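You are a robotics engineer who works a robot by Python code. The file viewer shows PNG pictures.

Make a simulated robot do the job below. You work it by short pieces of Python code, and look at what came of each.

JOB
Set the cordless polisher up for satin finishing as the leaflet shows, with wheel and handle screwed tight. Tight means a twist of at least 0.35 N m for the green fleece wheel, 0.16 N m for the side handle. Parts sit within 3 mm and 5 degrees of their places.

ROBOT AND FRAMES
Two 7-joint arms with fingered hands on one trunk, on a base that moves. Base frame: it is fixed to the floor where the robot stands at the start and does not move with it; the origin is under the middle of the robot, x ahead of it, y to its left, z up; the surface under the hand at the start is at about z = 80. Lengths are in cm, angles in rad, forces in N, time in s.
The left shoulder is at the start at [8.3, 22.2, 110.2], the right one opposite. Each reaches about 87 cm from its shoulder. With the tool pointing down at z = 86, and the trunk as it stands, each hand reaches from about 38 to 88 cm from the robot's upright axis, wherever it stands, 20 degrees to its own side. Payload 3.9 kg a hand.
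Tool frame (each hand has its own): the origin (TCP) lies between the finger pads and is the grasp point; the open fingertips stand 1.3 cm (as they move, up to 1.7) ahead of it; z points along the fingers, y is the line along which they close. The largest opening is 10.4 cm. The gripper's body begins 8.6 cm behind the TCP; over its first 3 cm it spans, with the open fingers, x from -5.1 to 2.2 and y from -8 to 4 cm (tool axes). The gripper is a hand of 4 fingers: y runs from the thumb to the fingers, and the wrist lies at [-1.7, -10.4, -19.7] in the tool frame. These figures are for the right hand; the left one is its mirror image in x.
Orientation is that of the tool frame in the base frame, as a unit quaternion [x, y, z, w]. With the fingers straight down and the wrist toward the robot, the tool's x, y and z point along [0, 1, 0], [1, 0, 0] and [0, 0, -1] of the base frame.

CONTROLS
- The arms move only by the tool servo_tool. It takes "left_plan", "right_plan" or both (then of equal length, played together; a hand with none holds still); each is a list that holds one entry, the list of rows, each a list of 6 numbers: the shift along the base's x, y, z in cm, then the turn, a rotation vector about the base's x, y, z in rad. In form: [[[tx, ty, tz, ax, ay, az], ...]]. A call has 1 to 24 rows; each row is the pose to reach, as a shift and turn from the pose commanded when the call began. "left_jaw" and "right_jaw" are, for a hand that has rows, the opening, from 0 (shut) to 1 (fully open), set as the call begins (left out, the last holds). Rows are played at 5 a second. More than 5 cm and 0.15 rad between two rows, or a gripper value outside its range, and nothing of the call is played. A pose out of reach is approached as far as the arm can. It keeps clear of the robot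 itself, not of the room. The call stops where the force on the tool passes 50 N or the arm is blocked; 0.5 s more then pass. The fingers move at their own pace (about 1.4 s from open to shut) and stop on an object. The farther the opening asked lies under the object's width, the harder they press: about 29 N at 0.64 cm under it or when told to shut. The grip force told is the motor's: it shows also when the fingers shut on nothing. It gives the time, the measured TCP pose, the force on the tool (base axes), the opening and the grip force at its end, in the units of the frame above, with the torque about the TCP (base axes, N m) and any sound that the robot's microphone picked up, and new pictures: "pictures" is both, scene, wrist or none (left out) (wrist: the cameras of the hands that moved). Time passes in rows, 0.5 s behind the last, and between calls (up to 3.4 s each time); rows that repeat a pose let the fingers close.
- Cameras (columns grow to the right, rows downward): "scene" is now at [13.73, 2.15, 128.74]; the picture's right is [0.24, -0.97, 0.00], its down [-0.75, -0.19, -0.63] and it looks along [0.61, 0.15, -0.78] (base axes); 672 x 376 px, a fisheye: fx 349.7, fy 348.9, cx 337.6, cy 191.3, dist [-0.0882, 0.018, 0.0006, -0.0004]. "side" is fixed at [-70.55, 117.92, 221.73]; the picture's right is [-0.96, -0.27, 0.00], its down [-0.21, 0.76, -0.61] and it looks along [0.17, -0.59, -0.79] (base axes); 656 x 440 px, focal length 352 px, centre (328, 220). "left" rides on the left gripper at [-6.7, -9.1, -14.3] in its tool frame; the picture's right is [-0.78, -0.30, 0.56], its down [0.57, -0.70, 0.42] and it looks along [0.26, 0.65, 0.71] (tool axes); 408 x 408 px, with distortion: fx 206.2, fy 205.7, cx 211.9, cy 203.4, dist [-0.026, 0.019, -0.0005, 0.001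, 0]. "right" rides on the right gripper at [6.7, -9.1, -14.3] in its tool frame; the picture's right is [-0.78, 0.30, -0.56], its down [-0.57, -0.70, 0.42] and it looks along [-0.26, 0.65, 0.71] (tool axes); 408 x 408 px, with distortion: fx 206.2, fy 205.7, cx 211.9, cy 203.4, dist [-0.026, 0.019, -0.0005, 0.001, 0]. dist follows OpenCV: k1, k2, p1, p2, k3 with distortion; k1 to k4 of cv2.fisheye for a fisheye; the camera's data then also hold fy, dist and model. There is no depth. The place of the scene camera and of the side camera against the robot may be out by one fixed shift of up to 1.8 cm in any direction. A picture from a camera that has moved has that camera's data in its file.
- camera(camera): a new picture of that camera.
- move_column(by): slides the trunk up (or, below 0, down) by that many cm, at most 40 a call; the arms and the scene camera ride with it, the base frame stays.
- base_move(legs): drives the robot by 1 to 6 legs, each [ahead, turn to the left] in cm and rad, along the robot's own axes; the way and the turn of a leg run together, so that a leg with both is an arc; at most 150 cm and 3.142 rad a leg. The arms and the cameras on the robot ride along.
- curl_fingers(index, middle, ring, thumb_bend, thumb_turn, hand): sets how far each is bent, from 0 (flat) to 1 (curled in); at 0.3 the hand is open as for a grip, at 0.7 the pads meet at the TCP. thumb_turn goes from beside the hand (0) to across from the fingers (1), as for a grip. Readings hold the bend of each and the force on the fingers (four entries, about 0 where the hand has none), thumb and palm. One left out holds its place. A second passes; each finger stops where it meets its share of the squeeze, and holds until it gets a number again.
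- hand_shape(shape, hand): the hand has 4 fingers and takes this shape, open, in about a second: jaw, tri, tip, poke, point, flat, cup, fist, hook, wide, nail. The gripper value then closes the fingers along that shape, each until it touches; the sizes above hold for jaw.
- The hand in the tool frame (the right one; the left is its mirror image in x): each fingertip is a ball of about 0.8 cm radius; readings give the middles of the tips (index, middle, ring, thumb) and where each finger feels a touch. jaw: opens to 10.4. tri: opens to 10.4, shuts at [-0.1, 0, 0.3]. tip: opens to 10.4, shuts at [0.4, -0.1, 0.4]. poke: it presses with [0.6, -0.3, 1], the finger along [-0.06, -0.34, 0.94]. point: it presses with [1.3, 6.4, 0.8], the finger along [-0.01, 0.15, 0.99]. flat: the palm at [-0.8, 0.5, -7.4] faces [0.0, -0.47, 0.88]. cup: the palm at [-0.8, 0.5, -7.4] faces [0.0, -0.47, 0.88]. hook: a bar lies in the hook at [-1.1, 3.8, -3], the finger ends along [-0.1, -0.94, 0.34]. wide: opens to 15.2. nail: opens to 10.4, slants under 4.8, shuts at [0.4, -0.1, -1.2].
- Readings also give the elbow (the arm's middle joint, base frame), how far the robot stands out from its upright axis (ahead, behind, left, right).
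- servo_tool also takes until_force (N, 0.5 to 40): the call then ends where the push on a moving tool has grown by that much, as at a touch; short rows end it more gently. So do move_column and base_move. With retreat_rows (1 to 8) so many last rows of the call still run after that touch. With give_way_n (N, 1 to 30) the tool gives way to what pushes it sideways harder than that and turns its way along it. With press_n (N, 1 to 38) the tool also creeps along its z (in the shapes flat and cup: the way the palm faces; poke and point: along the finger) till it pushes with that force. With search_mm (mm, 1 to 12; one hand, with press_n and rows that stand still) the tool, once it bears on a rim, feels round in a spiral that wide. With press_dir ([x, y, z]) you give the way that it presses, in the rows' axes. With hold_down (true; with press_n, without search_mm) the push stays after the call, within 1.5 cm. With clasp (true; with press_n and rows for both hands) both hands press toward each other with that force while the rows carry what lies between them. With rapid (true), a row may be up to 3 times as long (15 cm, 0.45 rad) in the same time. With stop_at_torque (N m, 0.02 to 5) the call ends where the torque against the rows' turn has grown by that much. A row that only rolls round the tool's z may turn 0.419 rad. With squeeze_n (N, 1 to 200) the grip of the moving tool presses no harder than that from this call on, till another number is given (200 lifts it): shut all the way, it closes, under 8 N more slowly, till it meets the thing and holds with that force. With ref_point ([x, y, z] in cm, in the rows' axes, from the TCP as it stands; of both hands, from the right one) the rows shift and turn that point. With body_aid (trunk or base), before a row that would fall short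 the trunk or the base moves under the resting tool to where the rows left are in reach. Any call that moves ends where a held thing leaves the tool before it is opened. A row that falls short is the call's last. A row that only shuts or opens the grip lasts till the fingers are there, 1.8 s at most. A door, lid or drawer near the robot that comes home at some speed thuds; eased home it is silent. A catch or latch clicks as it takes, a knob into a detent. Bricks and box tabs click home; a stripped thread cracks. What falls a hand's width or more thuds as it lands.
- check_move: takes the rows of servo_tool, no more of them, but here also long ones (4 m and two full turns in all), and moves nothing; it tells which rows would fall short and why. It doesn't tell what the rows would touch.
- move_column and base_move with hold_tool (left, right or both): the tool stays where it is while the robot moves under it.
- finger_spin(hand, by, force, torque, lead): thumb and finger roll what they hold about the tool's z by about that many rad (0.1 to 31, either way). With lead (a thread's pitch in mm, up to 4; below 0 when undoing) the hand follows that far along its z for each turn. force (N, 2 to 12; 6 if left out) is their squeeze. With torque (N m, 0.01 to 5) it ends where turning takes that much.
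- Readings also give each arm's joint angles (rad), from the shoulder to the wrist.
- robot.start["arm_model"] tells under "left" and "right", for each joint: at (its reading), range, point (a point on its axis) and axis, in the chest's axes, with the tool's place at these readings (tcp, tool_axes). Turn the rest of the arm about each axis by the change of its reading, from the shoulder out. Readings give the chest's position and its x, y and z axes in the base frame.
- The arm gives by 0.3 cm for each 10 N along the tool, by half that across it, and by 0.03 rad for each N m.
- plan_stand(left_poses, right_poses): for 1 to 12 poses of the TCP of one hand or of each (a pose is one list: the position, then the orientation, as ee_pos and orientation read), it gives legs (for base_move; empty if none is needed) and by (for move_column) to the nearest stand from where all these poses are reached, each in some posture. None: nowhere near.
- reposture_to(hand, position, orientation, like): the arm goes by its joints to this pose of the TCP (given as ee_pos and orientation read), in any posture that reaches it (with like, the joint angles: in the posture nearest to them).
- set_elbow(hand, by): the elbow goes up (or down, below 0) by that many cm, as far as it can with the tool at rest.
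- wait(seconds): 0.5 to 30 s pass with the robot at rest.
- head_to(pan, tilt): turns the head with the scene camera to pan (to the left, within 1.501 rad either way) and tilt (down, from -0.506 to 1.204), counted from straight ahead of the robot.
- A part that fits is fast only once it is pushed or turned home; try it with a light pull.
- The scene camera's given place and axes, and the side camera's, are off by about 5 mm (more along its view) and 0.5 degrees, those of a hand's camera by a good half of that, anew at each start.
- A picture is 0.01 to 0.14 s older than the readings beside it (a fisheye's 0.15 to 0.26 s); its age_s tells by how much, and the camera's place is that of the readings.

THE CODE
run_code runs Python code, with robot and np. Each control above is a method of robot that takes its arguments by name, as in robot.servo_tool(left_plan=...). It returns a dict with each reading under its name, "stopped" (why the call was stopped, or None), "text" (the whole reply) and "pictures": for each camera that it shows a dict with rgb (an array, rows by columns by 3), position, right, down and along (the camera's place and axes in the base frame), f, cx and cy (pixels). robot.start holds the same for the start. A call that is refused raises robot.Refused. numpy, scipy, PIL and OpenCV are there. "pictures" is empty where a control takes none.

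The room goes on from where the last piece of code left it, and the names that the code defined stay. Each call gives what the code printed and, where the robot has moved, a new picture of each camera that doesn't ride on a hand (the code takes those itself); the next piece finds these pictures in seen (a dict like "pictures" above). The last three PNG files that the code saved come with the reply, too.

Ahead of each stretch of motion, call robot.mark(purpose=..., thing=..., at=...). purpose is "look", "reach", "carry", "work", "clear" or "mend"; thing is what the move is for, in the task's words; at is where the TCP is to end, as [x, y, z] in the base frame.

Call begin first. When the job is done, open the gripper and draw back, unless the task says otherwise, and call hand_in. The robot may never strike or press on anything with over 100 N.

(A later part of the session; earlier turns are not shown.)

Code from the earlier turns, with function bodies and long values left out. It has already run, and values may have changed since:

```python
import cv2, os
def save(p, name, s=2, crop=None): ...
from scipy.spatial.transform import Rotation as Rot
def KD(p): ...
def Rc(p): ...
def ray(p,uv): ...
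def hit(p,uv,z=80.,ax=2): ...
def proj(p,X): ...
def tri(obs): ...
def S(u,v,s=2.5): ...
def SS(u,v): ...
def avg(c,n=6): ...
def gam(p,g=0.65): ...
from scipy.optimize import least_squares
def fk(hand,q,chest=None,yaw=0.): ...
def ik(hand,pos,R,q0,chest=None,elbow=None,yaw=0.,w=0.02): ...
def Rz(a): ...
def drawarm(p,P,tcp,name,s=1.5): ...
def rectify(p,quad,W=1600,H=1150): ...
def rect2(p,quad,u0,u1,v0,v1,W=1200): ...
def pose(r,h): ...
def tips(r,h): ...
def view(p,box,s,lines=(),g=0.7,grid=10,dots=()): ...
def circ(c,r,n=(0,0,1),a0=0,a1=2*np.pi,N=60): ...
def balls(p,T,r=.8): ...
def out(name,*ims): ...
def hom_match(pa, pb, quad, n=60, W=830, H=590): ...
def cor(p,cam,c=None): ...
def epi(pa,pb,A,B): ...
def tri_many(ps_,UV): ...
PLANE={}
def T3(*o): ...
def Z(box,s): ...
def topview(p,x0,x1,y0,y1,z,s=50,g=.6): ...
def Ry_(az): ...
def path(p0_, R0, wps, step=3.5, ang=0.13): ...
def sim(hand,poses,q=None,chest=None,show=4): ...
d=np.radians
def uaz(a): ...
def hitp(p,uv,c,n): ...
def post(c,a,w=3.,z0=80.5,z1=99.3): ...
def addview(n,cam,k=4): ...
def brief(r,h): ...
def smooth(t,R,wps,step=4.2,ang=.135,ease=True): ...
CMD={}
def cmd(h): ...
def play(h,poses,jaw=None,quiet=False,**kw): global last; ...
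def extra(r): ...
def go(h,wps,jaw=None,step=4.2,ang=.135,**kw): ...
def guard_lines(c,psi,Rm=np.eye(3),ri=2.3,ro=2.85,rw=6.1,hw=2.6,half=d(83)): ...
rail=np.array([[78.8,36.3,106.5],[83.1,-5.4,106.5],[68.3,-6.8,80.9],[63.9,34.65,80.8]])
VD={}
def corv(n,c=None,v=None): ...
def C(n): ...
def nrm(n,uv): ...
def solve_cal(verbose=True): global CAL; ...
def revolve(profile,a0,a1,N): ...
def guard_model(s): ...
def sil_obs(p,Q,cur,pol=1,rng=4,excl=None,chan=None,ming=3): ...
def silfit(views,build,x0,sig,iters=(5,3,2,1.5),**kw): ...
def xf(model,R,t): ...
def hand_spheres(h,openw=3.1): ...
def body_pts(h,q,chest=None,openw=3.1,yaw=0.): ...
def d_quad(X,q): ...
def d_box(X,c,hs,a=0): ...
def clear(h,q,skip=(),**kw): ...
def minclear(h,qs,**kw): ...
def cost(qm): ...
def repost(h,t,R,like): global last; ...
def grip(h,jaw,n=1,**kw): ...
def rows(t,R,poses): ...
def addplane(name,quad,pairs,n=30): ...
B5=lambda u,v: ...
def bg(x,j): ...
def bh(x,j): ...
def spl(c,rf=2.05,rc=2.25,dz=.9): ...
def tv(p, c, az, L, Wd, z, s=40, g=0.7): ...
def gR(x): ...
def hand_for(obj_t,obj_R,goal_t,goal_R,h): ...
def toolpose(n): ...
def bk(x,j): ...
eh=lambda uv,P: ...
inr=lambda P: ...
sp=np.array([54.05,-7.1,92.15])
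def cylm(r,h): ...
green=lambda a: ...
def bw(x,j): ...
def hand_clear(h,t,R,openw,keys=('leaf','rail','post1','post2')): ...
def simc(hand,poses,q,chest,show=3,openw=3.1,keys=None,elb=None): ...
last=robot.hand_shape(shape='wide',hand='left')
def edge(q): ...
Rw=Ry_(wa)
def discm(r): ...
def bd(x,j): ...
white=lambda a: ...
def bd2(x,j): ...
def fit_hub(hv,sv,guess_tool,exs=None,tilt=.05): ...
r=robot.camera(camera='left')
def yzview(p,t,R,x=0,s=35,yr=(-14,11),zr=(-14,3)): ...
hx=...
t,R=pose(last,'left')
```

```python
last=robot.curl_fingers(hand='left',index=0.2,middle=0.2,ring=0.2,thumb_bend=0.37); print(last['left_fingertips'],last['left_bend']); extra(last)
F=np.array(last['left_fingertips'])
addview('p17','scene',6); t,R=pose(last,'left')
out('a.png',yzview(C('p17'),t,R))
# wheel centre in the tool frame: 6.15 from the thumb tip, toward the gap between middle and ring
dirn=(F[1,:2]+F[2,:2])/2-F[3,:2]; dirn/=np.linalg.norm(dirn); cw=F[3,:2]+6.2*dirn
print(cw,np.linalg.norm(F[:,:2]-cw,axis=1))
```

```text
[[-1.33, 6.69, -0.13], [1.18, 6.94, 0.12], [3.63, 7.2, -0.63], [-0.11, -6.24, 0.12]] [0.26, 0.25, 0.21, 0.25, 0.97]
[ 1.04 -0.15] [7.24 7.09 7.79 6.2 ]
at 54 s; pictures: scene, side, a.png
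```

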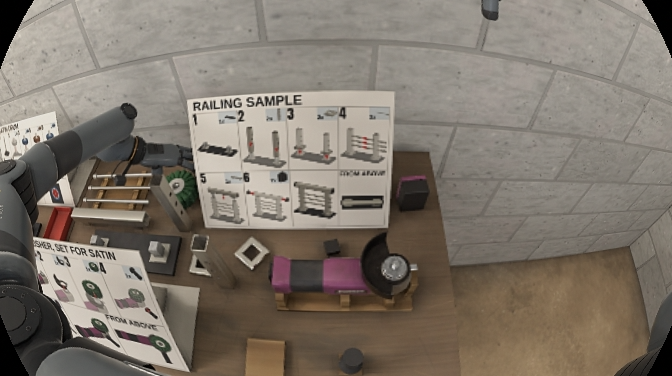

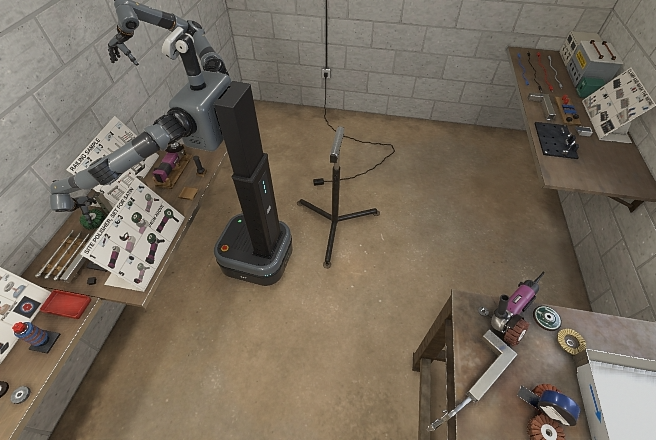

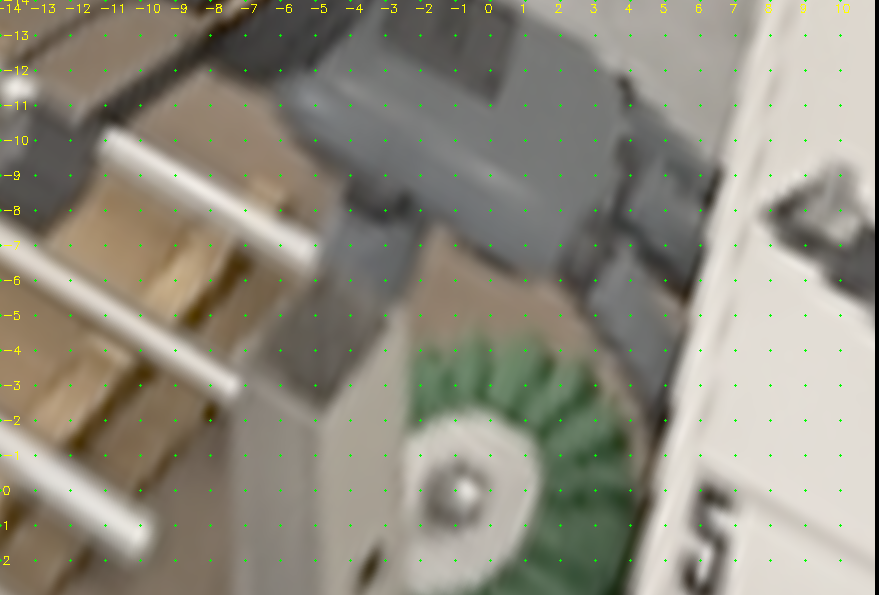

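```python
last=robot.wait(seconds=.5); print(last['left_fingertips'],last['left_bend'],last['left_finger forces'],last['left_shape'],last['left_opening']); extra(last)
```

```text
[[-1.33, 6.69, -0.13], [1.11, 7.28, 0.07], [3.55, 7.32, -0.5], [-0.2, -5.93, 0.03]] [0.26, 0.22, 0.2, 0.36, 0.97] [0.1, 0.0, 0.0, 0.1, 0.0, 0.0] fingers 11.1
at 55 s; pictures: scene, side
```

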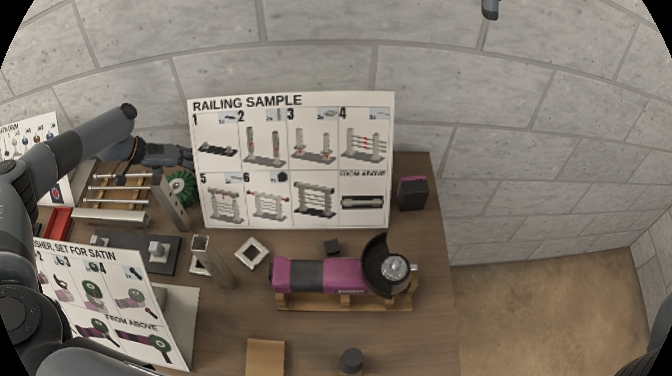

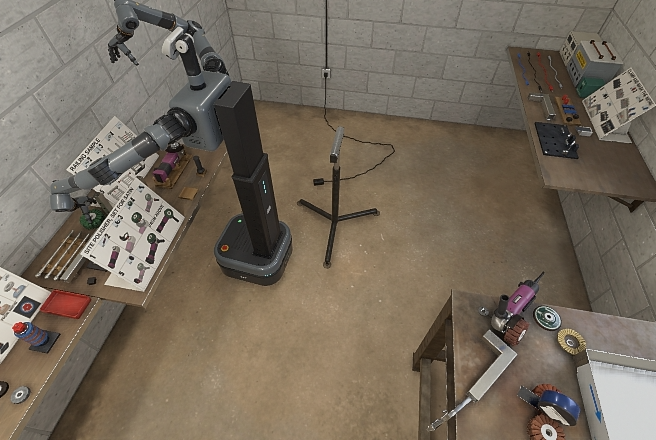

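```python
F=np.array(last['left_fingertips'])
dirn=(F[1,:2]+F[2,:2])/2-F[3,:2]; dirn/=np.linalg.norm(dirn); cw=F[3,:2]+6.4*dirn; print(cw)
wg=hx[:3]-Rw@np.array([cw[0],cw[1],0]); wg[2]=83.0; print(wg)
t,R=cmd('left')
go('left',[(np.array([wg[0],wg[1],85.0]),Rw),(wg,Rw)],step=1.2)
def hand(h): print(' tips',last[h+'_fingertips'],'\n bend',last[h+'_bend'],'touch',last.get(h+'_touch'),'ff',last[h+'_finger forces'],'grip',last[h+'_grasp_force'])
hand('left')
if max(last['left_finger forces'])<2:
    last=robot.curl_fingers(hand='left',middle=0.45,ring=0.45,thumb_bend=0.45); hand('left'); extra(last)
addview('pl22','left')
out('b.png',view(C('pl22'),(130,150,330,370),4,bd2(hx,0)[1],g=.8,grid=20))
```

```text
[1.   0.36]
[71.67 45.05 83.  ]
stopped None t 56.5
  ee_pos [71.62, 44.99, 82.92]
  orientation [0.959, 0.283, 0.0, 0.0]
  force [-0.3, 0.1, 0.6]
  wrist_torque [0.02, -0.03, -0.01]
  opening 11.22
  grasp_force 0.2
  finger forces [0.0, 0.0, 0.1, 0.0, 0.1, 0.1]
  joint angles [0.813, 1.159, -1.276, 0.97, 2.436, -0.867, -1.52]
  elbow [40.44, 45.45, 123.08]
  chest [16.08, -0.0, 129.63]
  >> left joints allow a turn about the tool's z of: [0.349, -0.698]
 tips [[-1.33, 6.69, -0.13], [1.08, 7.64, 0.04], [3.55, 7.32, -0.5], [-0.22, -6.03, 0.08]] 
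 bend [0.26, 0.2, 0.2, 0.12, 0.97] touch None ff [0.0, 0.0, 0.1, 0.0, 0.1, 0.1] grip 0.2
 tips [[-1.33, 6.69, -0.13], [1.07, 6.07, 0.47], [3.38, 5.37, 0.18], [-0.21, -5.85, 0.16]] 
 bend [0.26, 0.29, 0.34, 0.38, 0.97] touch [None, [1.05, 5.52, 0.52], [3.1, 4.8, 0.15], [-0.01, -4.91, -0.89]] ff [0.0, 1.8, 1.2, 0.0, 2.7, 0.1] grip 2.3
at 58 s; pictures: scene, side, b.png
```

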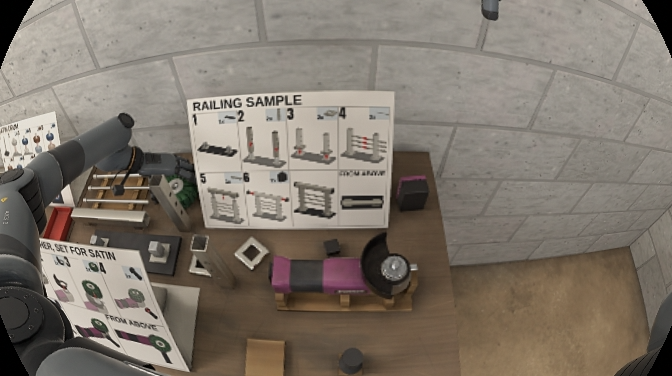

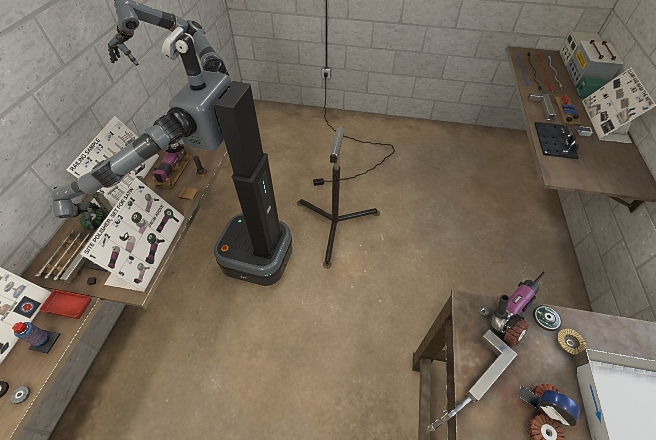

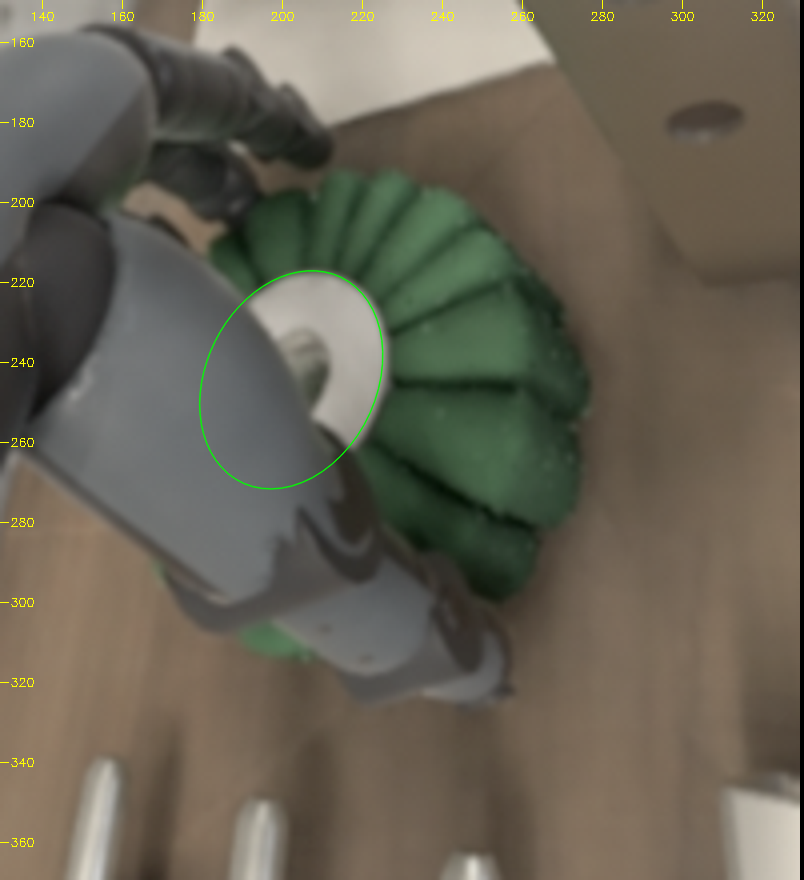

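```python
last=robot.wait(seconds=1.); hand('left'); print(last['left_force'])
```

```text
tips [[-1.33, 6.69, -0.13], [1.07, 6.07, 0.47], [3.38, 5.37, 0.18], [-0.27, -5.68, 0.22]] 
 bend [0.26, 0.29, 0.34, 0.38, 0.96] touch [None, [1.14, 5.45, 0.56], [3.1, 4.89, 0.07], [-0.18, -4.95, -0.91]] ff [0.0, 2.7, 4.2, 0.0, 7.8, 0.1] grip 7.4
[0.8, 1.4, 2.0]
at 59 s; pictures: scene, side
```

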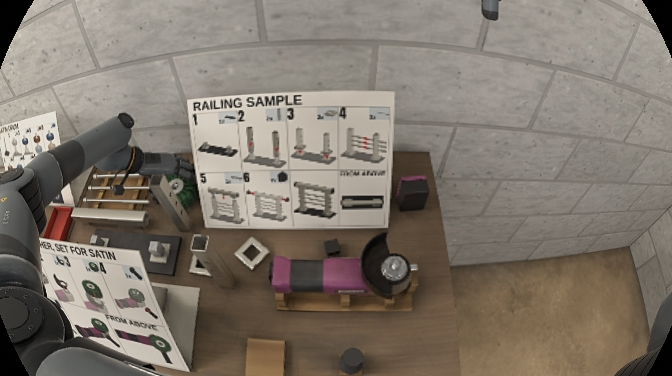

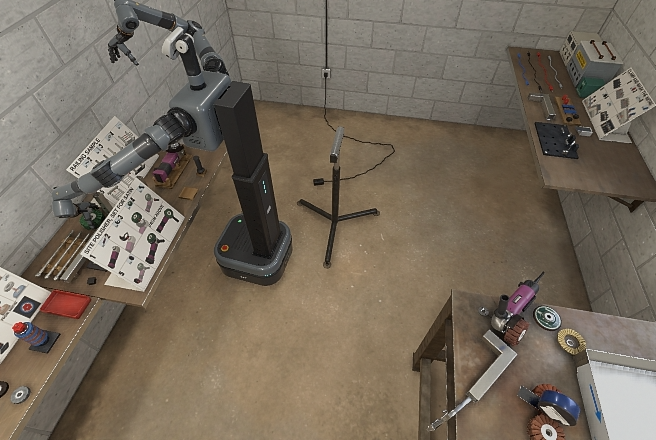

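```python
robot.mark(purpose='carry',thing='green fleece wheel',at=[54.0,-7.1,97.0])
t,R=cmd('left')
play('left',[(t+[0,0,.4],R),(t+[0,0,1.1],R),(t+[0,0,2.],R)]); hand('left')
addview('pl23','left');addview('p18','scene',6)
t,R=pose(last,'left')
out('b.png',view(C('pl22'),(130,150,330,370),4,g=.8,grid=20),view(C('pl23'),(130,150,330,370),4,g=.8,grid=20))
```

```text
stopped None t 60.0
  ee_pos [71.66, 45.01, 85.02]
  orientation [0.959, 0.283, -0.001, -0.001]
  force [0.3, 0.0, -1.5]
  wrist_torque [-0.01, 0.01, -0.05]
  opening 10.85
  grasp_force 6.9
  finger forces [0.0, 2.8, 4.2, 0.0, 7.0, 0.0]
  joint angles [0.827, 1.227, -1.281, 1.066, 2.426, -0.853, -1.473]
  elbow [39.35, 46.06, 124.49]
  chest [16.11, 0.02, 129.45]
  >> left joints allow a turn about the tool's z of: [0.524, -0.524]
 tips [[-1.33, 6.69, -0.13], [1.07, 6.07, 0.47], [3.38, 5.37, 0.18], [-0.27, -5.68, 0.22]] 
 bend [0.26, 0.29, 0.34, 0.38, 0.96] touch [None, [1.07, 5.53, 0.49], [3.16, 4.9, 0.23], [-0.19, -5.0, -0.8]] ff [0.0, 2.8, 4.2, 0.0, 7.0, 0.0] grip 6.9
at 60 s; pictures: scene, side, b.png
```

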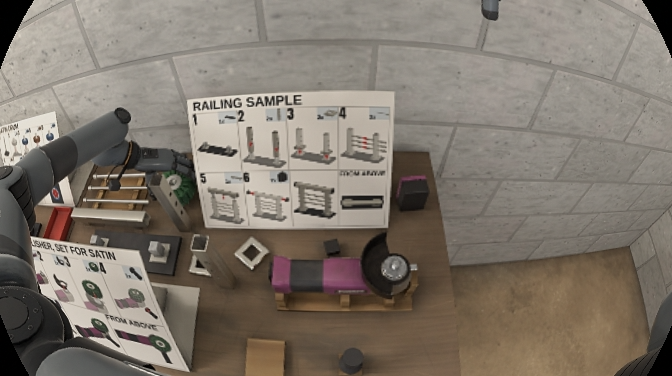

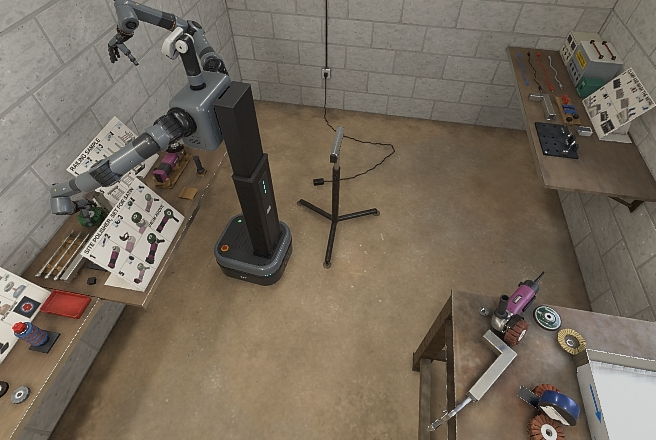

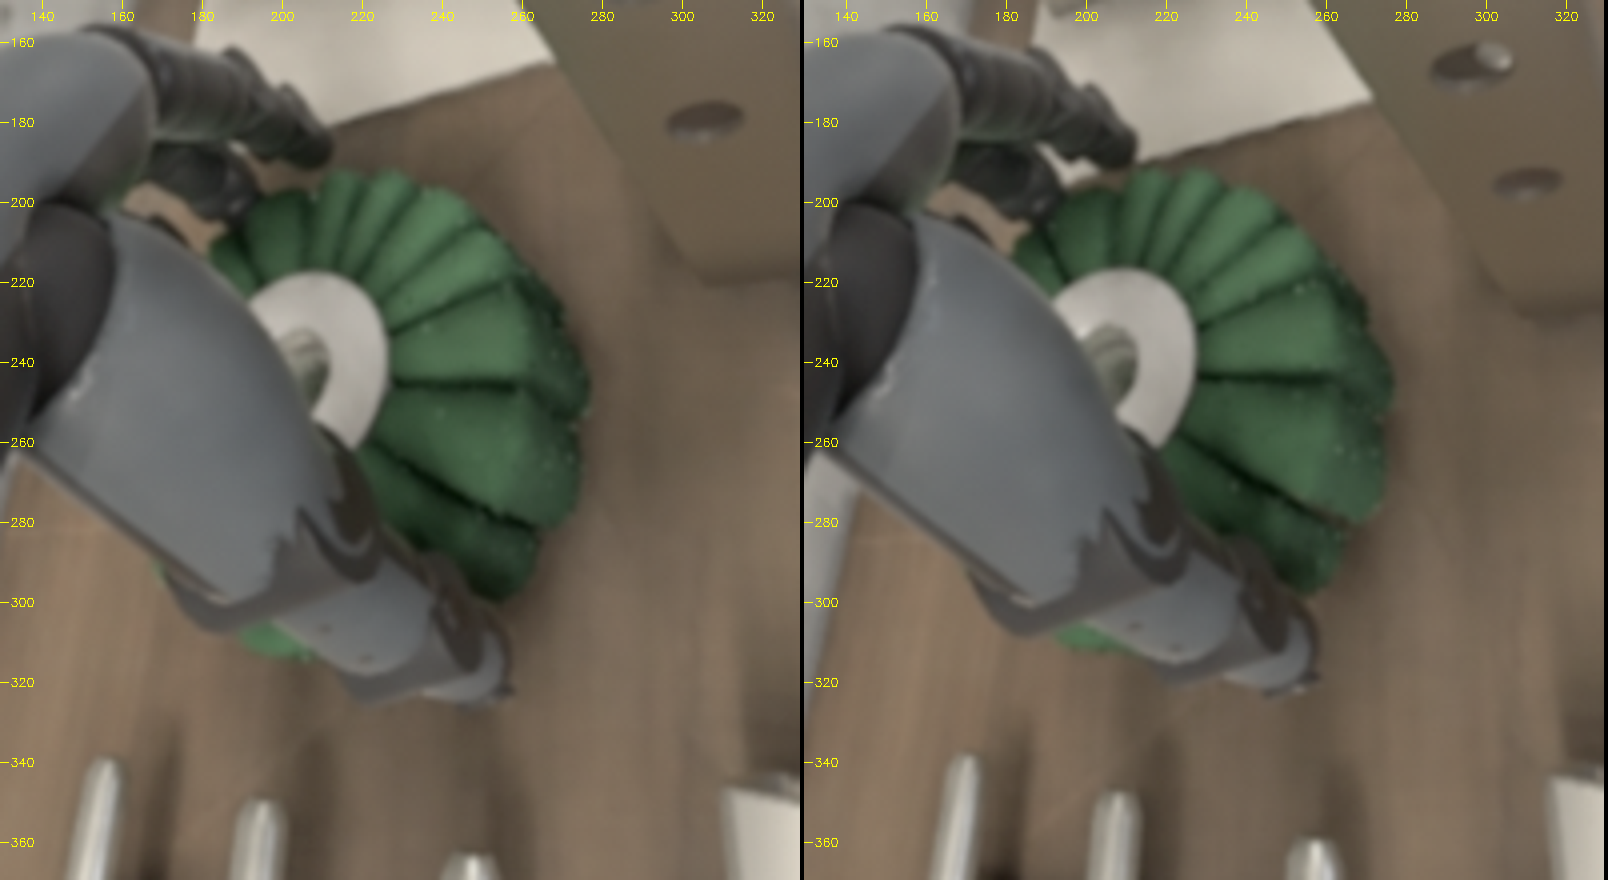

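```python
t,R=cmd('left')
go('left',[(np.array([t[0]-.2,t[1]+1.6,92]),R),(np.array([t[0]-.6,t[1]+2,100]),R),(np.array([t[0],t[1]+1.5,108.5]),R)],step=2.8); hand('left')
if not last['stopped'] and last['left_finger forces'][4]>5:
    last=robot.base_move(legs=[[-16,0]]); CMD.clear(); brief(last,'left'); extra(last); hand('left')
addview('pl24','left');addview('p19','scene',6)
out('b.png',view(C('pl24'),(130,150,330,370),4,g=.8,grid=20),view(C('p19'),(50,40,210,190),6,g=.8,grid=20))
```

```text
stopped None t 62.4
  ee_pos [71.82, 46.58, 108.5]
  orientation [0.959, 0.283, -0.001, -0.001]
  force [0.8, 0.0, -1.6]
  wrist_torque [0.01, 0.02, -0.01]
  opening 10.85
  grasp_force 7.0
  finger forces [0.1, 2.7, 4.2, 0.0, 6.9, 0.0]
  joint angles [1.098, 1.628, -1.216, 1.412, 2.367, -1.108, -1.148]
  elbow [33.87, 49.02, 135.46]
  chest [16.05, 0.01, 129.66]
  >> left joints allow a turn about the tool's z of: [2.094, -3.665]
 tips [[-1.33, 6.69, -0.13], [1.07, 6.07, 0.47], [3.38, 5.37, 0.18], [-0.27, -5.68, 0.22]] 
 bend [0.26, 0.29, 0.34, 0.38, 0.96] touch [None, [1.09, 5.53, 0.52], [3.16, 4.95, 0.28], [-0.24, -4.79, -0.83]] ff [0.1, 2.7, 4.2, 0.0, 6.9, 0.0] grip 7.0
stopped None t 64.3
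  ee_pos [55.63, 46.77, 108.6]
  orientation [0.958, 0.288, 0.003, 0.0]
  force [-0.1, -0.7, -2.2]
  wrist_torque [-0.01, -0.01, -0.01]
  opening 10.84
  grasp_force 7.2
  finger forces [0.0, 2.9, 4.2, 0.1, 6.9, 0.1]
  joint angles [1.094, 1.634, -1.216, 1.419, 2.368, -1.096, -1.143]
  elbow [17.52, 49.24, 135.79]
  chest [-0.04, 0.09, 129.8]
 tips [[-1.33, 6.69, -0.13], [1.07, 6.07, 0.47], [3.38, 5.37, 0.18], [-0.27, -5.68, 0.22]] 
 bend [0.26, 0.29, 0.34, 0.38, 0.96] touch [None, [1.05, 5.47, 0.53], [3.2, 4.87, 0.15], [-0.25, -4.9, -0.77]] ff [0.0, 2.9, 4.2, 0.1, 6.9, 0.1] grip 7.2
at 64 s; pictures: scene, side, b.png
```

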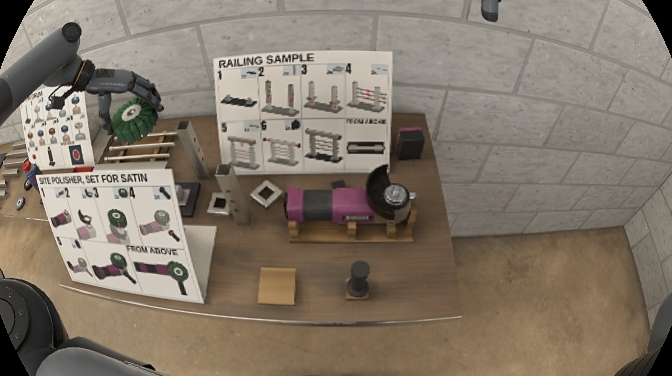

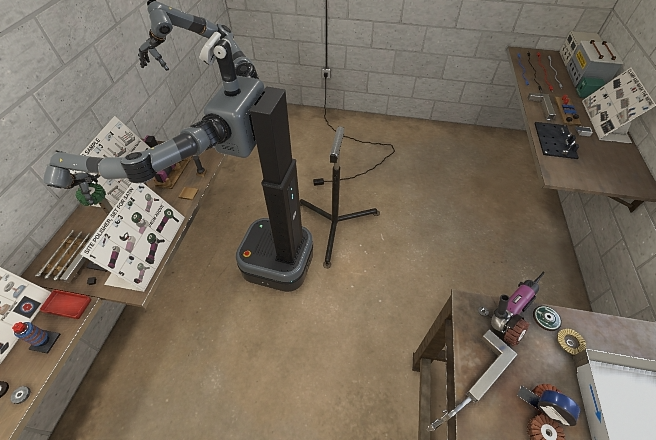

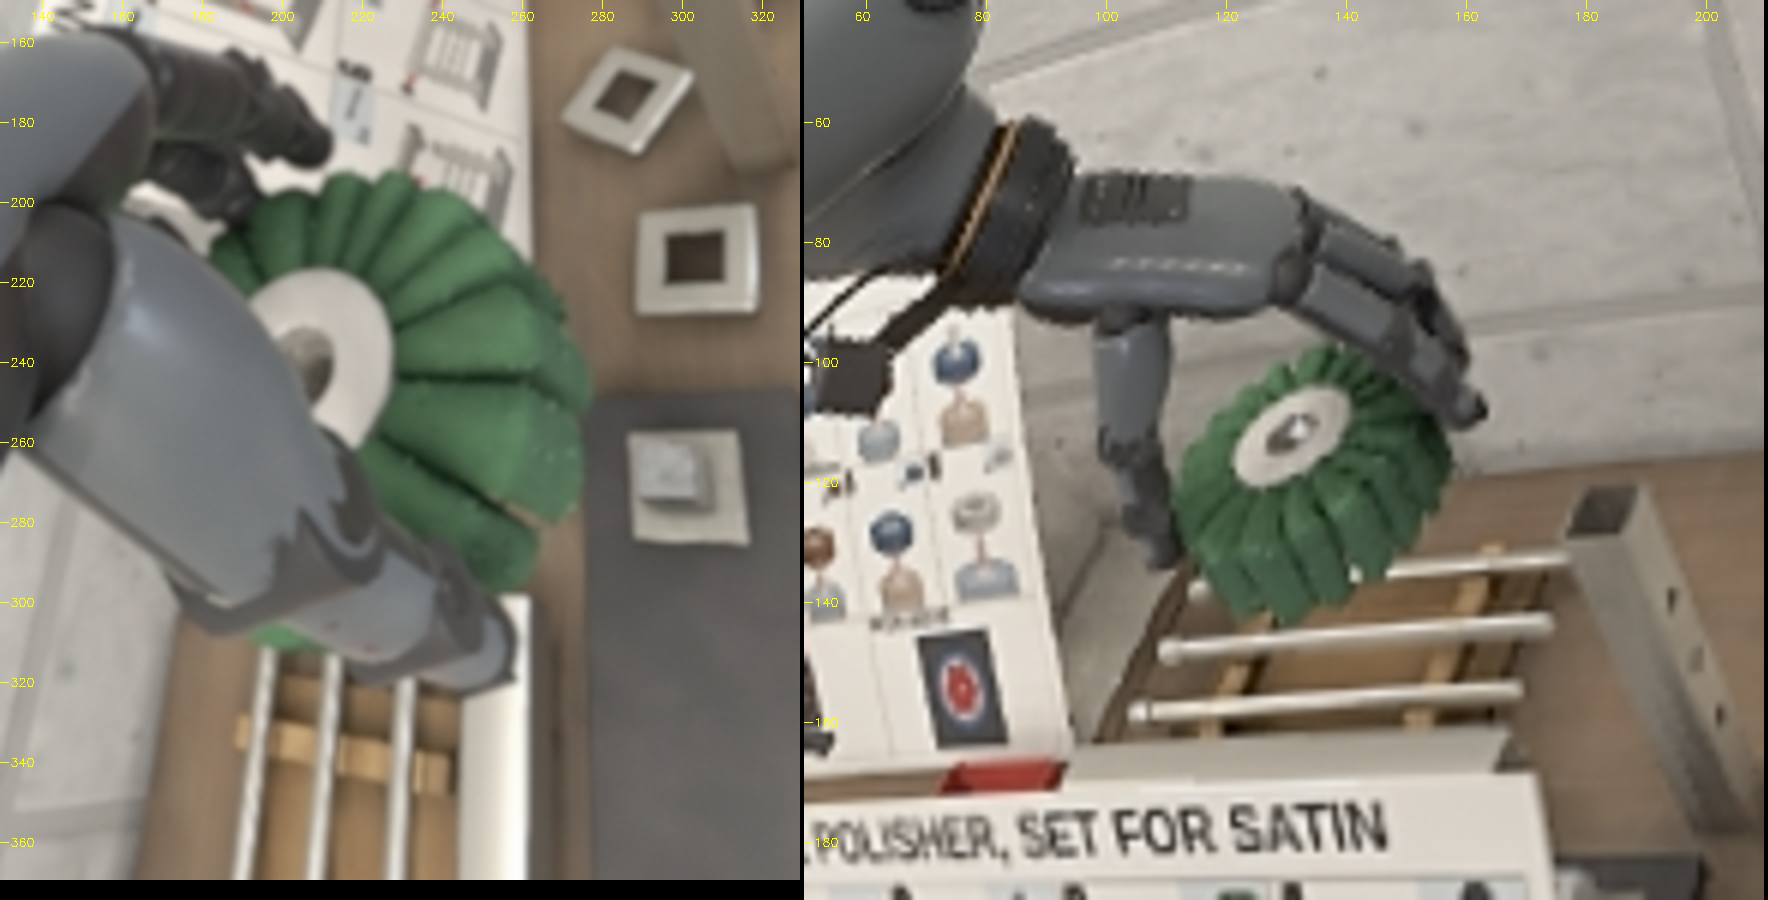

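```python
t,R=pose(last,'left')
def wheel_fit(hv,sv,g,exs=None):
    x,O=silfit([C(hv),C(sv)],bd2,[*g,0,0],[.4,.4,.4,.05,.05],iters=(4,3,2,1.5),chan=white,excls=[lambda uv,P:uv[0]<195+(uv[1]-222)*.6,exs]); return x
hx=wheel_fit('pl24','p19',t+R@np.array([.9,.2,-1.1])); WT=(hx[:3]-t)@R; WN=Rot.from_rotvec([hx[3],hx[4],0]).apply([0,0,1.])@R; print(hx,WT,WN)
out('b.png',view(C('pl24'),(170,200,250,290),8,bd2(hx,0)[1],g=.8,grid=20),view(C('p19'),(105,85,165,150),11,bd2(hx,0)[1]+[circ(hx[:3]-[0,0,3.3],5.15),circ(hx[:3]-[0,0,.3],5.15)],g=.8,grid=20))
def wpose(az,ztop): 
    R=Ry_(az); return np.array([sp[0],sp[1],ztop])-R@WT,R
P3=smooth(t,R,[(np.array([60,30,107.]),Ry_(d(-40))),(np.array([58,6,105.]),Ry_(d(10))),wpose(d(50),102)],step=3.3,ang=.11); print(len(P3))
P4=[wpose(d(a),97) for a in range(50,-151,-10)]
qs=simc('left',P3+P4,np.array(last['left_joint angles']),np.array([0,0,129.7]),show=2,openw=10.5)
```

```text
n [28, 61] med res 0.11
[ 56.46  46.97 109.51   0.02  -0.02] [ 0.8   0.29 -0.91] [-0.02  0.01 -1.  ]
21
0 [ 56.3   45.03 108.43] err 0.0 [ 1.1   1.64 -1.22  1.48  2.34 -1.04 -1.07] elb [ 18.  49. 136.] {}
2 [ 58.51  38.75 107.81] err 0.0 [ 1.14  1.61 -1.25  1.65  2.17 -0.87 -0.76] elb [ 19.  49. 136.] {}
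4 [ 59.85  32.57 107.23] err 0.0 [ 1.19  1.56 -1.31  1.8   1.93 -0.73 -0.38] elb [ 20.  48. 135.] {}
6 [ 59.94  26.44 106.71] err 0.0 [ 1.2   1.52 -1.37  1.97  1.5  -0.65  0.21] elb [ 21.  48. 135.] {'post1': 7.2}
8 [ 59.59  20.2  106.27] err 0.0 [ 1.17  1.41 -1.35  2.07  1.05 -0.78  0.82] elb [ 23.  47. 133.] {'post1': 6.7}
10 [ 59.01  14.11 105.84] err 0.0 [ 1.17  1.23 -1.35  2.1   0.82 -1.03  1.23] elb [ 27.  44. 131.] {}
12 [ 58.33   8.46 105.31] err 0.0 [ 1.22  1.02 -1.37  2.06  0.73 -1.29  1.54] elb [ 31.  40. 129.] {}
14 [ 57.6    3.49 104.58] err 0.0 [ 1.27  0.8  -1.4   1.97  0.73 -1.52  1.8 ] elb [ 35.  35. 127.] {}
16 [ 56.62  -1.05 103.5 ] err 0.0 [ 1.31  0.59 -1.43  1.83  0.79 -1.69  2.03] elb [ 37.  29. 126.] {}
18 [ 55.43  -5.15 102.17] err 0.0 [ 1.37  0.39 -1.45  1.66  0.89 -1.81  2.26] elb [ 38.  23. 126.] {}
20 [ 54.48  -7.84 101.09] err 0.0 [ 1.42  0.25 -1.49  1.52  1.   -1.84  2.42] elb [ 37.  19. 126.] {}
22 [54.34 -7.9  96.09] err 0.0 [ 1.4   0.27 -1.62  1.54  0.92 -1.67  2.35] elb [ 37.  20. 125.] {'pol': 4.1}
24 [54.05 -7.95 96.09] err 0.0 [ 1.42  0.39 -1.69  1.7   0.8  -1.47  2.14] elb [ 38.  23. 127.] {'pol': 4.4}
26 [53.76 -7.9  96.09] err 0.0 [ 1.44  0.51 -1.75  1.81  0.69 -1.24  1.91] elb [ 38.  26. 128.] {'pol': 4.6}
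28 [53.5  -7.76 96.09] err 0.0 [ 1.45  0.62 -1.79  1.86  0.62 -0.97  1.65] elb [ 37.  29. 129.] {'pol': 4.3}
30 [53.31 -7.53 96.09] err 0.0 [ 1.49  0.69 -1.85  1.86  0.66 -0.67  1.34] elb [ 37.  31. 131.] {'pol': 4.2}
32 [53.21 -7.25 96.09] err 0.0 [ 1.64  0.68 -2.    1.81  0.88 -0.32  0.96] elb [ 37.  29. 135.] {'pol': 4.2}
34 [53.21 -6.95 96.09] err 0.0 [ 1.94  0.46 -2.42  1.67  0.92  0.24  0.95] elb [ 37.  22. 141.] {'pol': 4.2}
36 [53.31 -6.67 96.09] err 0.0 [ 1.93  0.36 -2.53  1.45  0.65  0.61  1.  ] elb [ 37.  19. 140.] {'pol': 4.2}
38 [53.5  -6.45 96.09] err 0.0 [ 1.83  0.3  -2.51  1.17  0.37  0.92  0.98] elb [ 38.  18. 137.] {'pol': 4.2}
40 [53.76 -6.3  96.09] err 0.0 [ 1.71  0.21 -2.45  0.85  0.14  1.24  0.88] elb [ 38.  17. 132.] {'pol': 4.2}
41 [53.9  -6.26 96.09] err 0.0 [ 1.64  0.14 -2.42  0.66  0.04  1.41  0.79] elb [ 37.  15. 130.] {'pol': 4.2}
at 64 s; pictures: b.png
```

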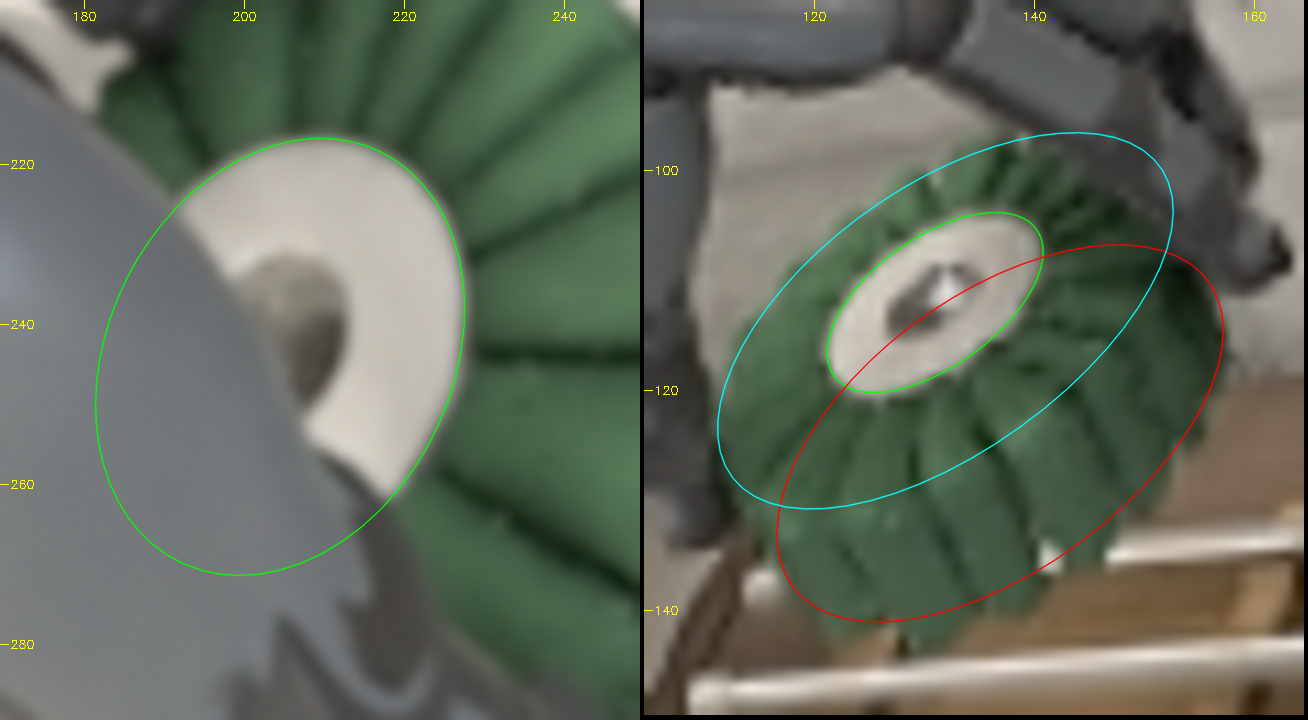

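```python
sp=np.array([54.05,-7.07,92.15])
t,R=cmd('left')
P3=smooth(t,R,[(np.array([60,30,107.5]),Ry_(d(-40))),(np.array([58,6,105.]),Ry_(d(10))),wpose(d(45),100.5)],step=3.3,ang=.11); print(len(P3))
r=robot.check_move(left_plan=[rows(t,R,P3[:24])]); print(r['text'])
if 'every row is in reach' in r['text']:
    play('left',P3); hand('left')
    addview('pl25','left');addview('p20','scene',6);addview('pr4','right',6)
    out('a.png',view(C('pl25'),(130,150,350,370),4,spl(sp),g=.8,grid=20),view(C('p20'),(340,130,440,230),9,spl(sp),g=.8,grid=20))
    out('b.png',view(C('pr4'),(50,200,190,340),6,spl(sp),g=.8,grid=20))
```

```text
20
every row is in reach
left fingertips at the last pose, as now bent (base frame): [[60.2, -4.2, 99.6], [58.1, -2.8, 99.0], [56.0, -1.7, 99.3], [50.8, -12.2, 99.3]]
stopped None t 68.7
  ee_pos [54.48, -7.66, 99.43]
  orientation [0.383, 0.924, 0.001, -0.001]
  force [-0.5, 0.9, -2.2]
  wrist_torque [0.0, 0.0, 0.02]
  opening 10.84
  grasp_force 6.7
  finger forces [0.1, 2.6, 4.2, 0.0, 6.7, 0.0]
  joint angles [1.328, 0.253, -1.459, 1.539, 0.864, -1.838, 2.325]
  elbow [37.21, 19.71, 123.38]
  chest [0.21, -0.12, 129.53]
  >> left joints allow a turn about the tool's z of: [1.92, -1.047]
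 tips [[-1.33, 6.69, -0.13], [1.07, 6.07, 0.47], [3.38, 5.37, 0.18], [-0.27, -5.68, 0.22]] 
 bend [0.26, 0.29, 0.34, 0.38, 0.96] touch [None, [1.12, 5.47, 0.4], [3.22, 4.93, 0.24], [-0.19, -4.92, -0.81]] ff [0.1, 2.6, 4.2, 0.0, 6.7, 0.0] grip 6.7
at 69 s; pictures: scene, side, a.png, b.png
```

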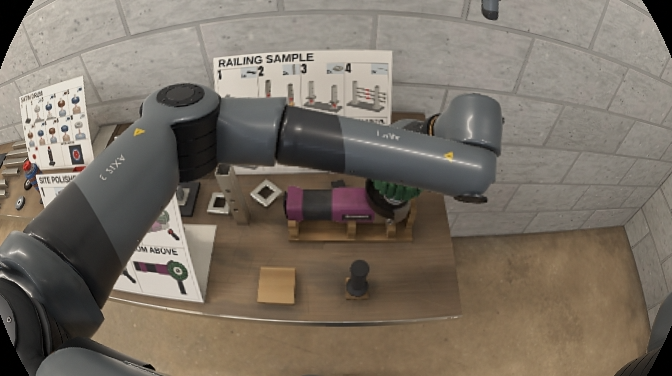

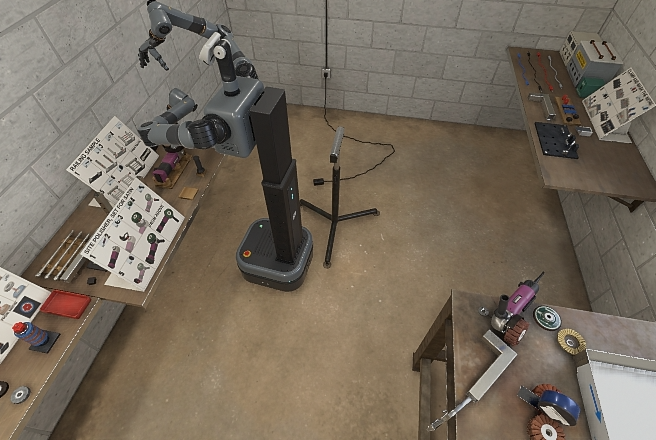

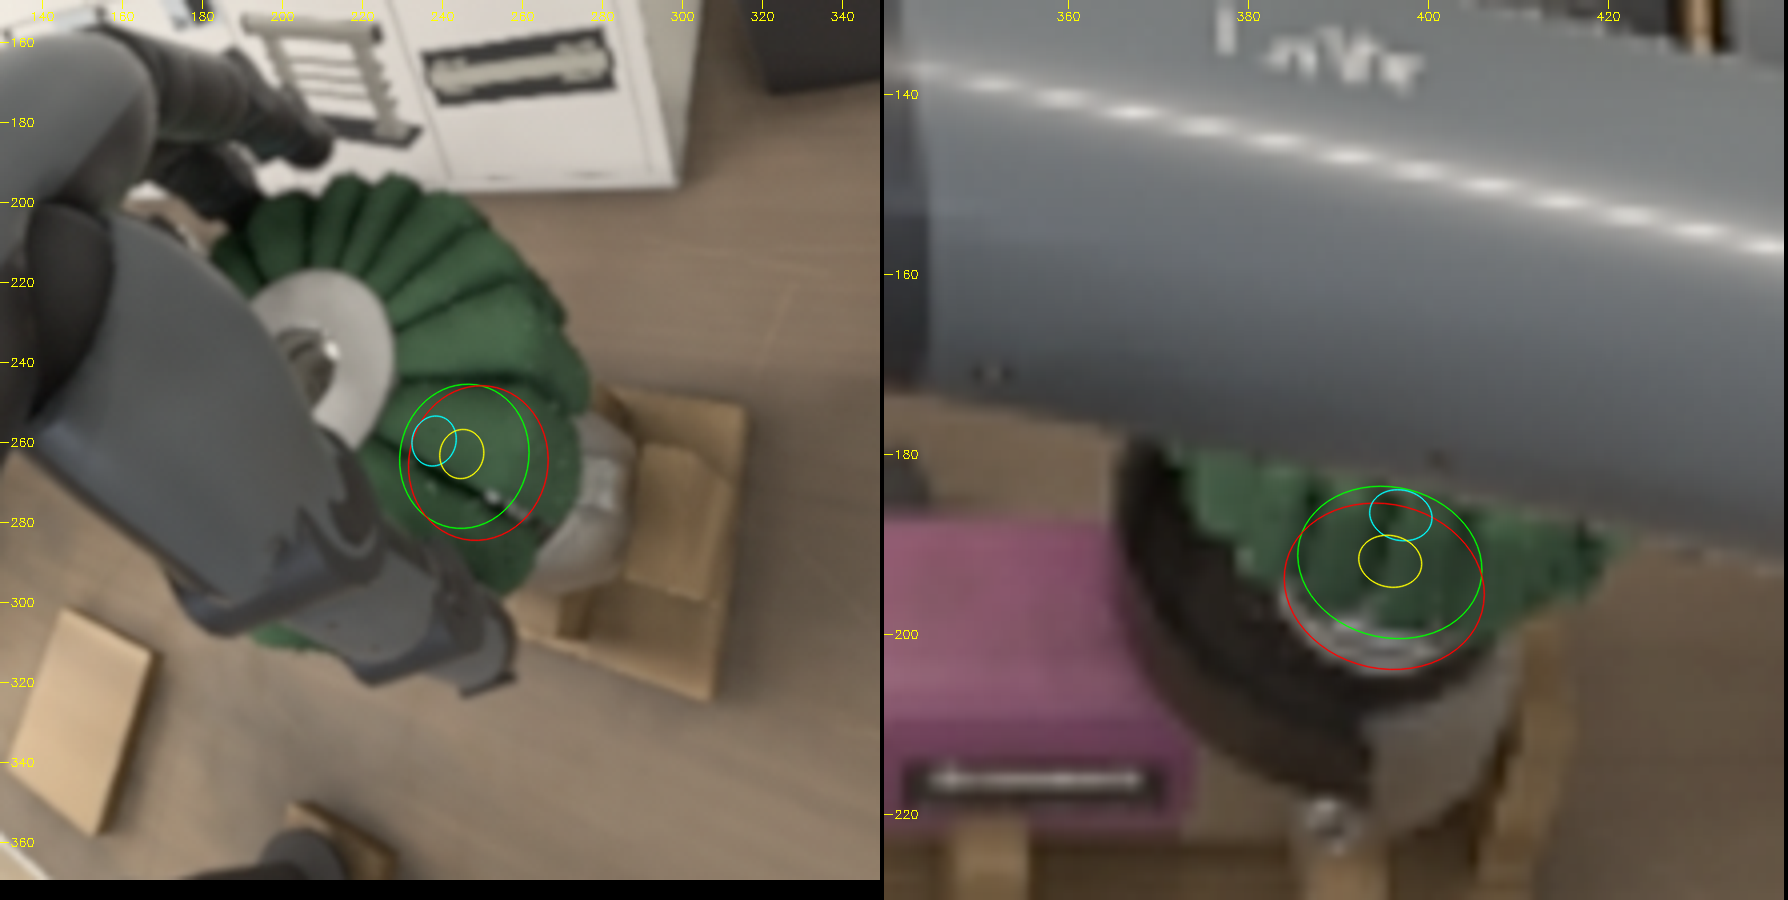

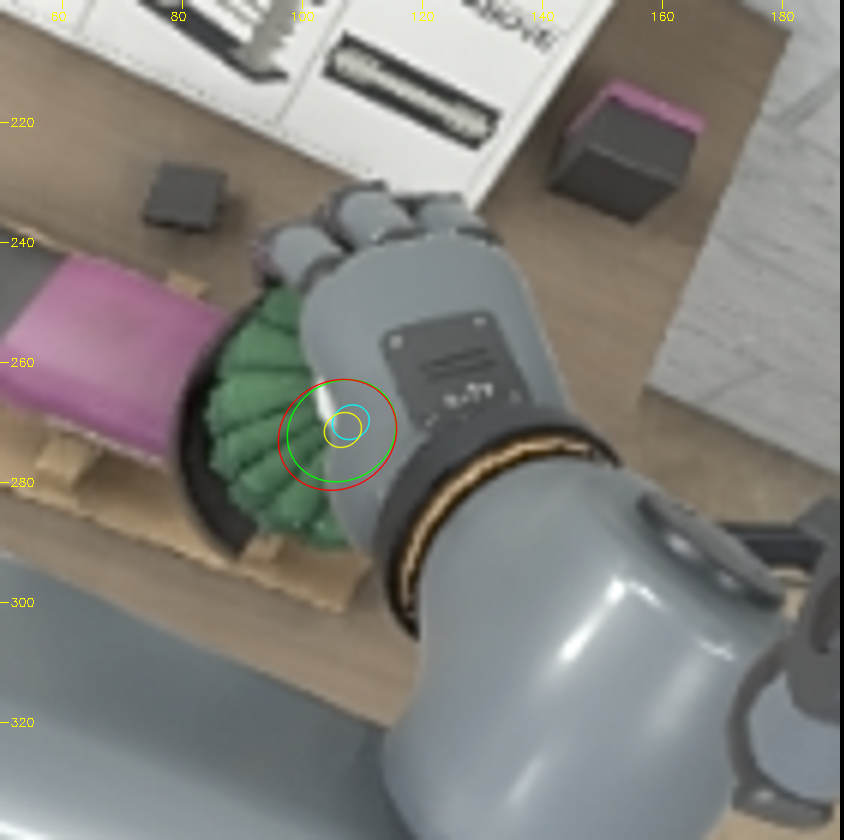

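```python
X=np.vstack([tri_many([C(k[1]),C(k[2])],[v[:,0],v[:,1]]) for k,v in PLANE.items() if k[0]=='rail' and k[1:] in [('pl0','pr0'),('pr0','pl6'),('pr0','pl7'),('pl0','pl7')]])
RC0=X.mean(0); RN0=np.linalg.svd(X-RC0)[2][2]
def localize(n,refs=('pr0','pl7','pl6'),extra_pts=()):
    VD.pop(n,None); Xs=[];U=[]
    for rf in refs:
        for a,b in hom_match(C(rf),C(n),rail,n=40): Xs.append(hitp(C(rf),a,RC0,RN0));U.append(b)
    for X_,u in extra_pts: Xs+= [X_]*3;U+=[u]*3
    Xs=np.array(Xs);U=np.array(U); sg=np.array([.0015]*3+[.12]*3)
    if len(Xs)<4: print('few matches',len(Xs)); return
    s=least_squares(lambda z:np.r_[z,(proj(corv(n,v=z*sg),Xs)-U).ravel()/.6],np.zeros(6),loss='soft_l1'); VD[n]=s.x*sg
    print(n,len(Xs),'drot mrad',VD[n][:3]*1e3,'dpos',VD[n][3:],'res',np.median(np.abs(s.fun[6:]))*.6)
localize('pl25')
tt,RR=toolpose('pl25'); print(tt,pose(last,'left')[0],CMD['left'][0])
x,O=silfit([C('pl25')],bd2,[*(tt+RR@WT),0.,0.],[.4,.4,.02,.01,.01],iters=(3,2,1.5),chan=white,excls=[lambda uv,P:uv[0]<195+(uv[1]-222)*.6]); print(x,(x[:3]-tt)@RR)
localize('pl8'); print(hit(C('pl8'),(255.3,312.6),93.65))
```

```text
pl25 102 drot mrad [-0.5  -0.26 -0.16] dpos [-0.05  0.06  0.01] res 0.042716091099222815
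[54.55 -7.91 99.41] [54.48 -7.66 99.43] [54.41 -7.84 99.59]
n [29] med res 0.12
[ 54.04  -7.03 100.32   0.     0.01] [ 0.98  0.26 -0.9 ]
pl8 108 drot mrad [ 0.55 -1.08  0.93] dpos [0.05 0.09 0.14] res 0.06283730154355283
[54.02 -7.   93.65]
at 69 s; pictures: none, as the robot has not moved
```

```python
t,R=cmd('left')
zs=[.5,1,1.5,2,2.3,2.6,2.85,3.1,3.35,3.6,3.85,4.1,4.35]
play('left',[(t-[0,0,z],R) for z in zs],until_force=3.5); hand('left')
addview('pl26','left');addview('p21','scene',6)
out('a.png',view(C('pl26'),(130,150,350,370),4,g=.8,grid=20),view(C('p21'),(340,130,440,230),9,g=.8,grid=20))
```

```text
stopped stopped in row 12 (left hand): the force on the tool changed by as much as was asked; the commanded pose now lies on the row's line, as far along as the tool got t 71.7
  ee_pos [54.47, -7.91, 95.83]
  orientation [0.383, 0.924, -0.001, 0.0]
  force [-1.0, 0.6, -0.4]
  wrist_torque [-0.04, 0.02, -0.01]
  opening 10.87
  grasp_force 7.0
  finger forces [0.0, 2.7, 4.5, 0.0, 6.9, 0.0]
  joint angles [1.292, 0.222, -1.515, 1.48, 0.831, -1.773, 2.337]
  elbow [36.57, 19.14, 122.41]
  chest [0.16, -0.09, 129.53]
  >> left joints allow a turn about the tool's z of: [1.92, -1.047]
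  >> stopped in row 12 (left hand): the force on the tool changed by as much as was asked; the commanded pose now lies on the row's line, as far along as the tool got
 tips [[-1.33, 6.69, -0.13], [1.07, 6.07, 0.47], [3.38, 5.37, 0.18], [-0.27, -5.68, 0.22]] 
 bend [0.26, 0.29, 0.34, 0.38, 0.96] touch [None, [1.07, 5.57, 0.49], [3.22, 4.93, 0.19], [-0.2, -4.92, -0.81]] ff [0.0, 2.7, 4.5, 0.0, 6.9, 0.0] grip 7.0
at 72 s; pictures: scene, side, a.png
```

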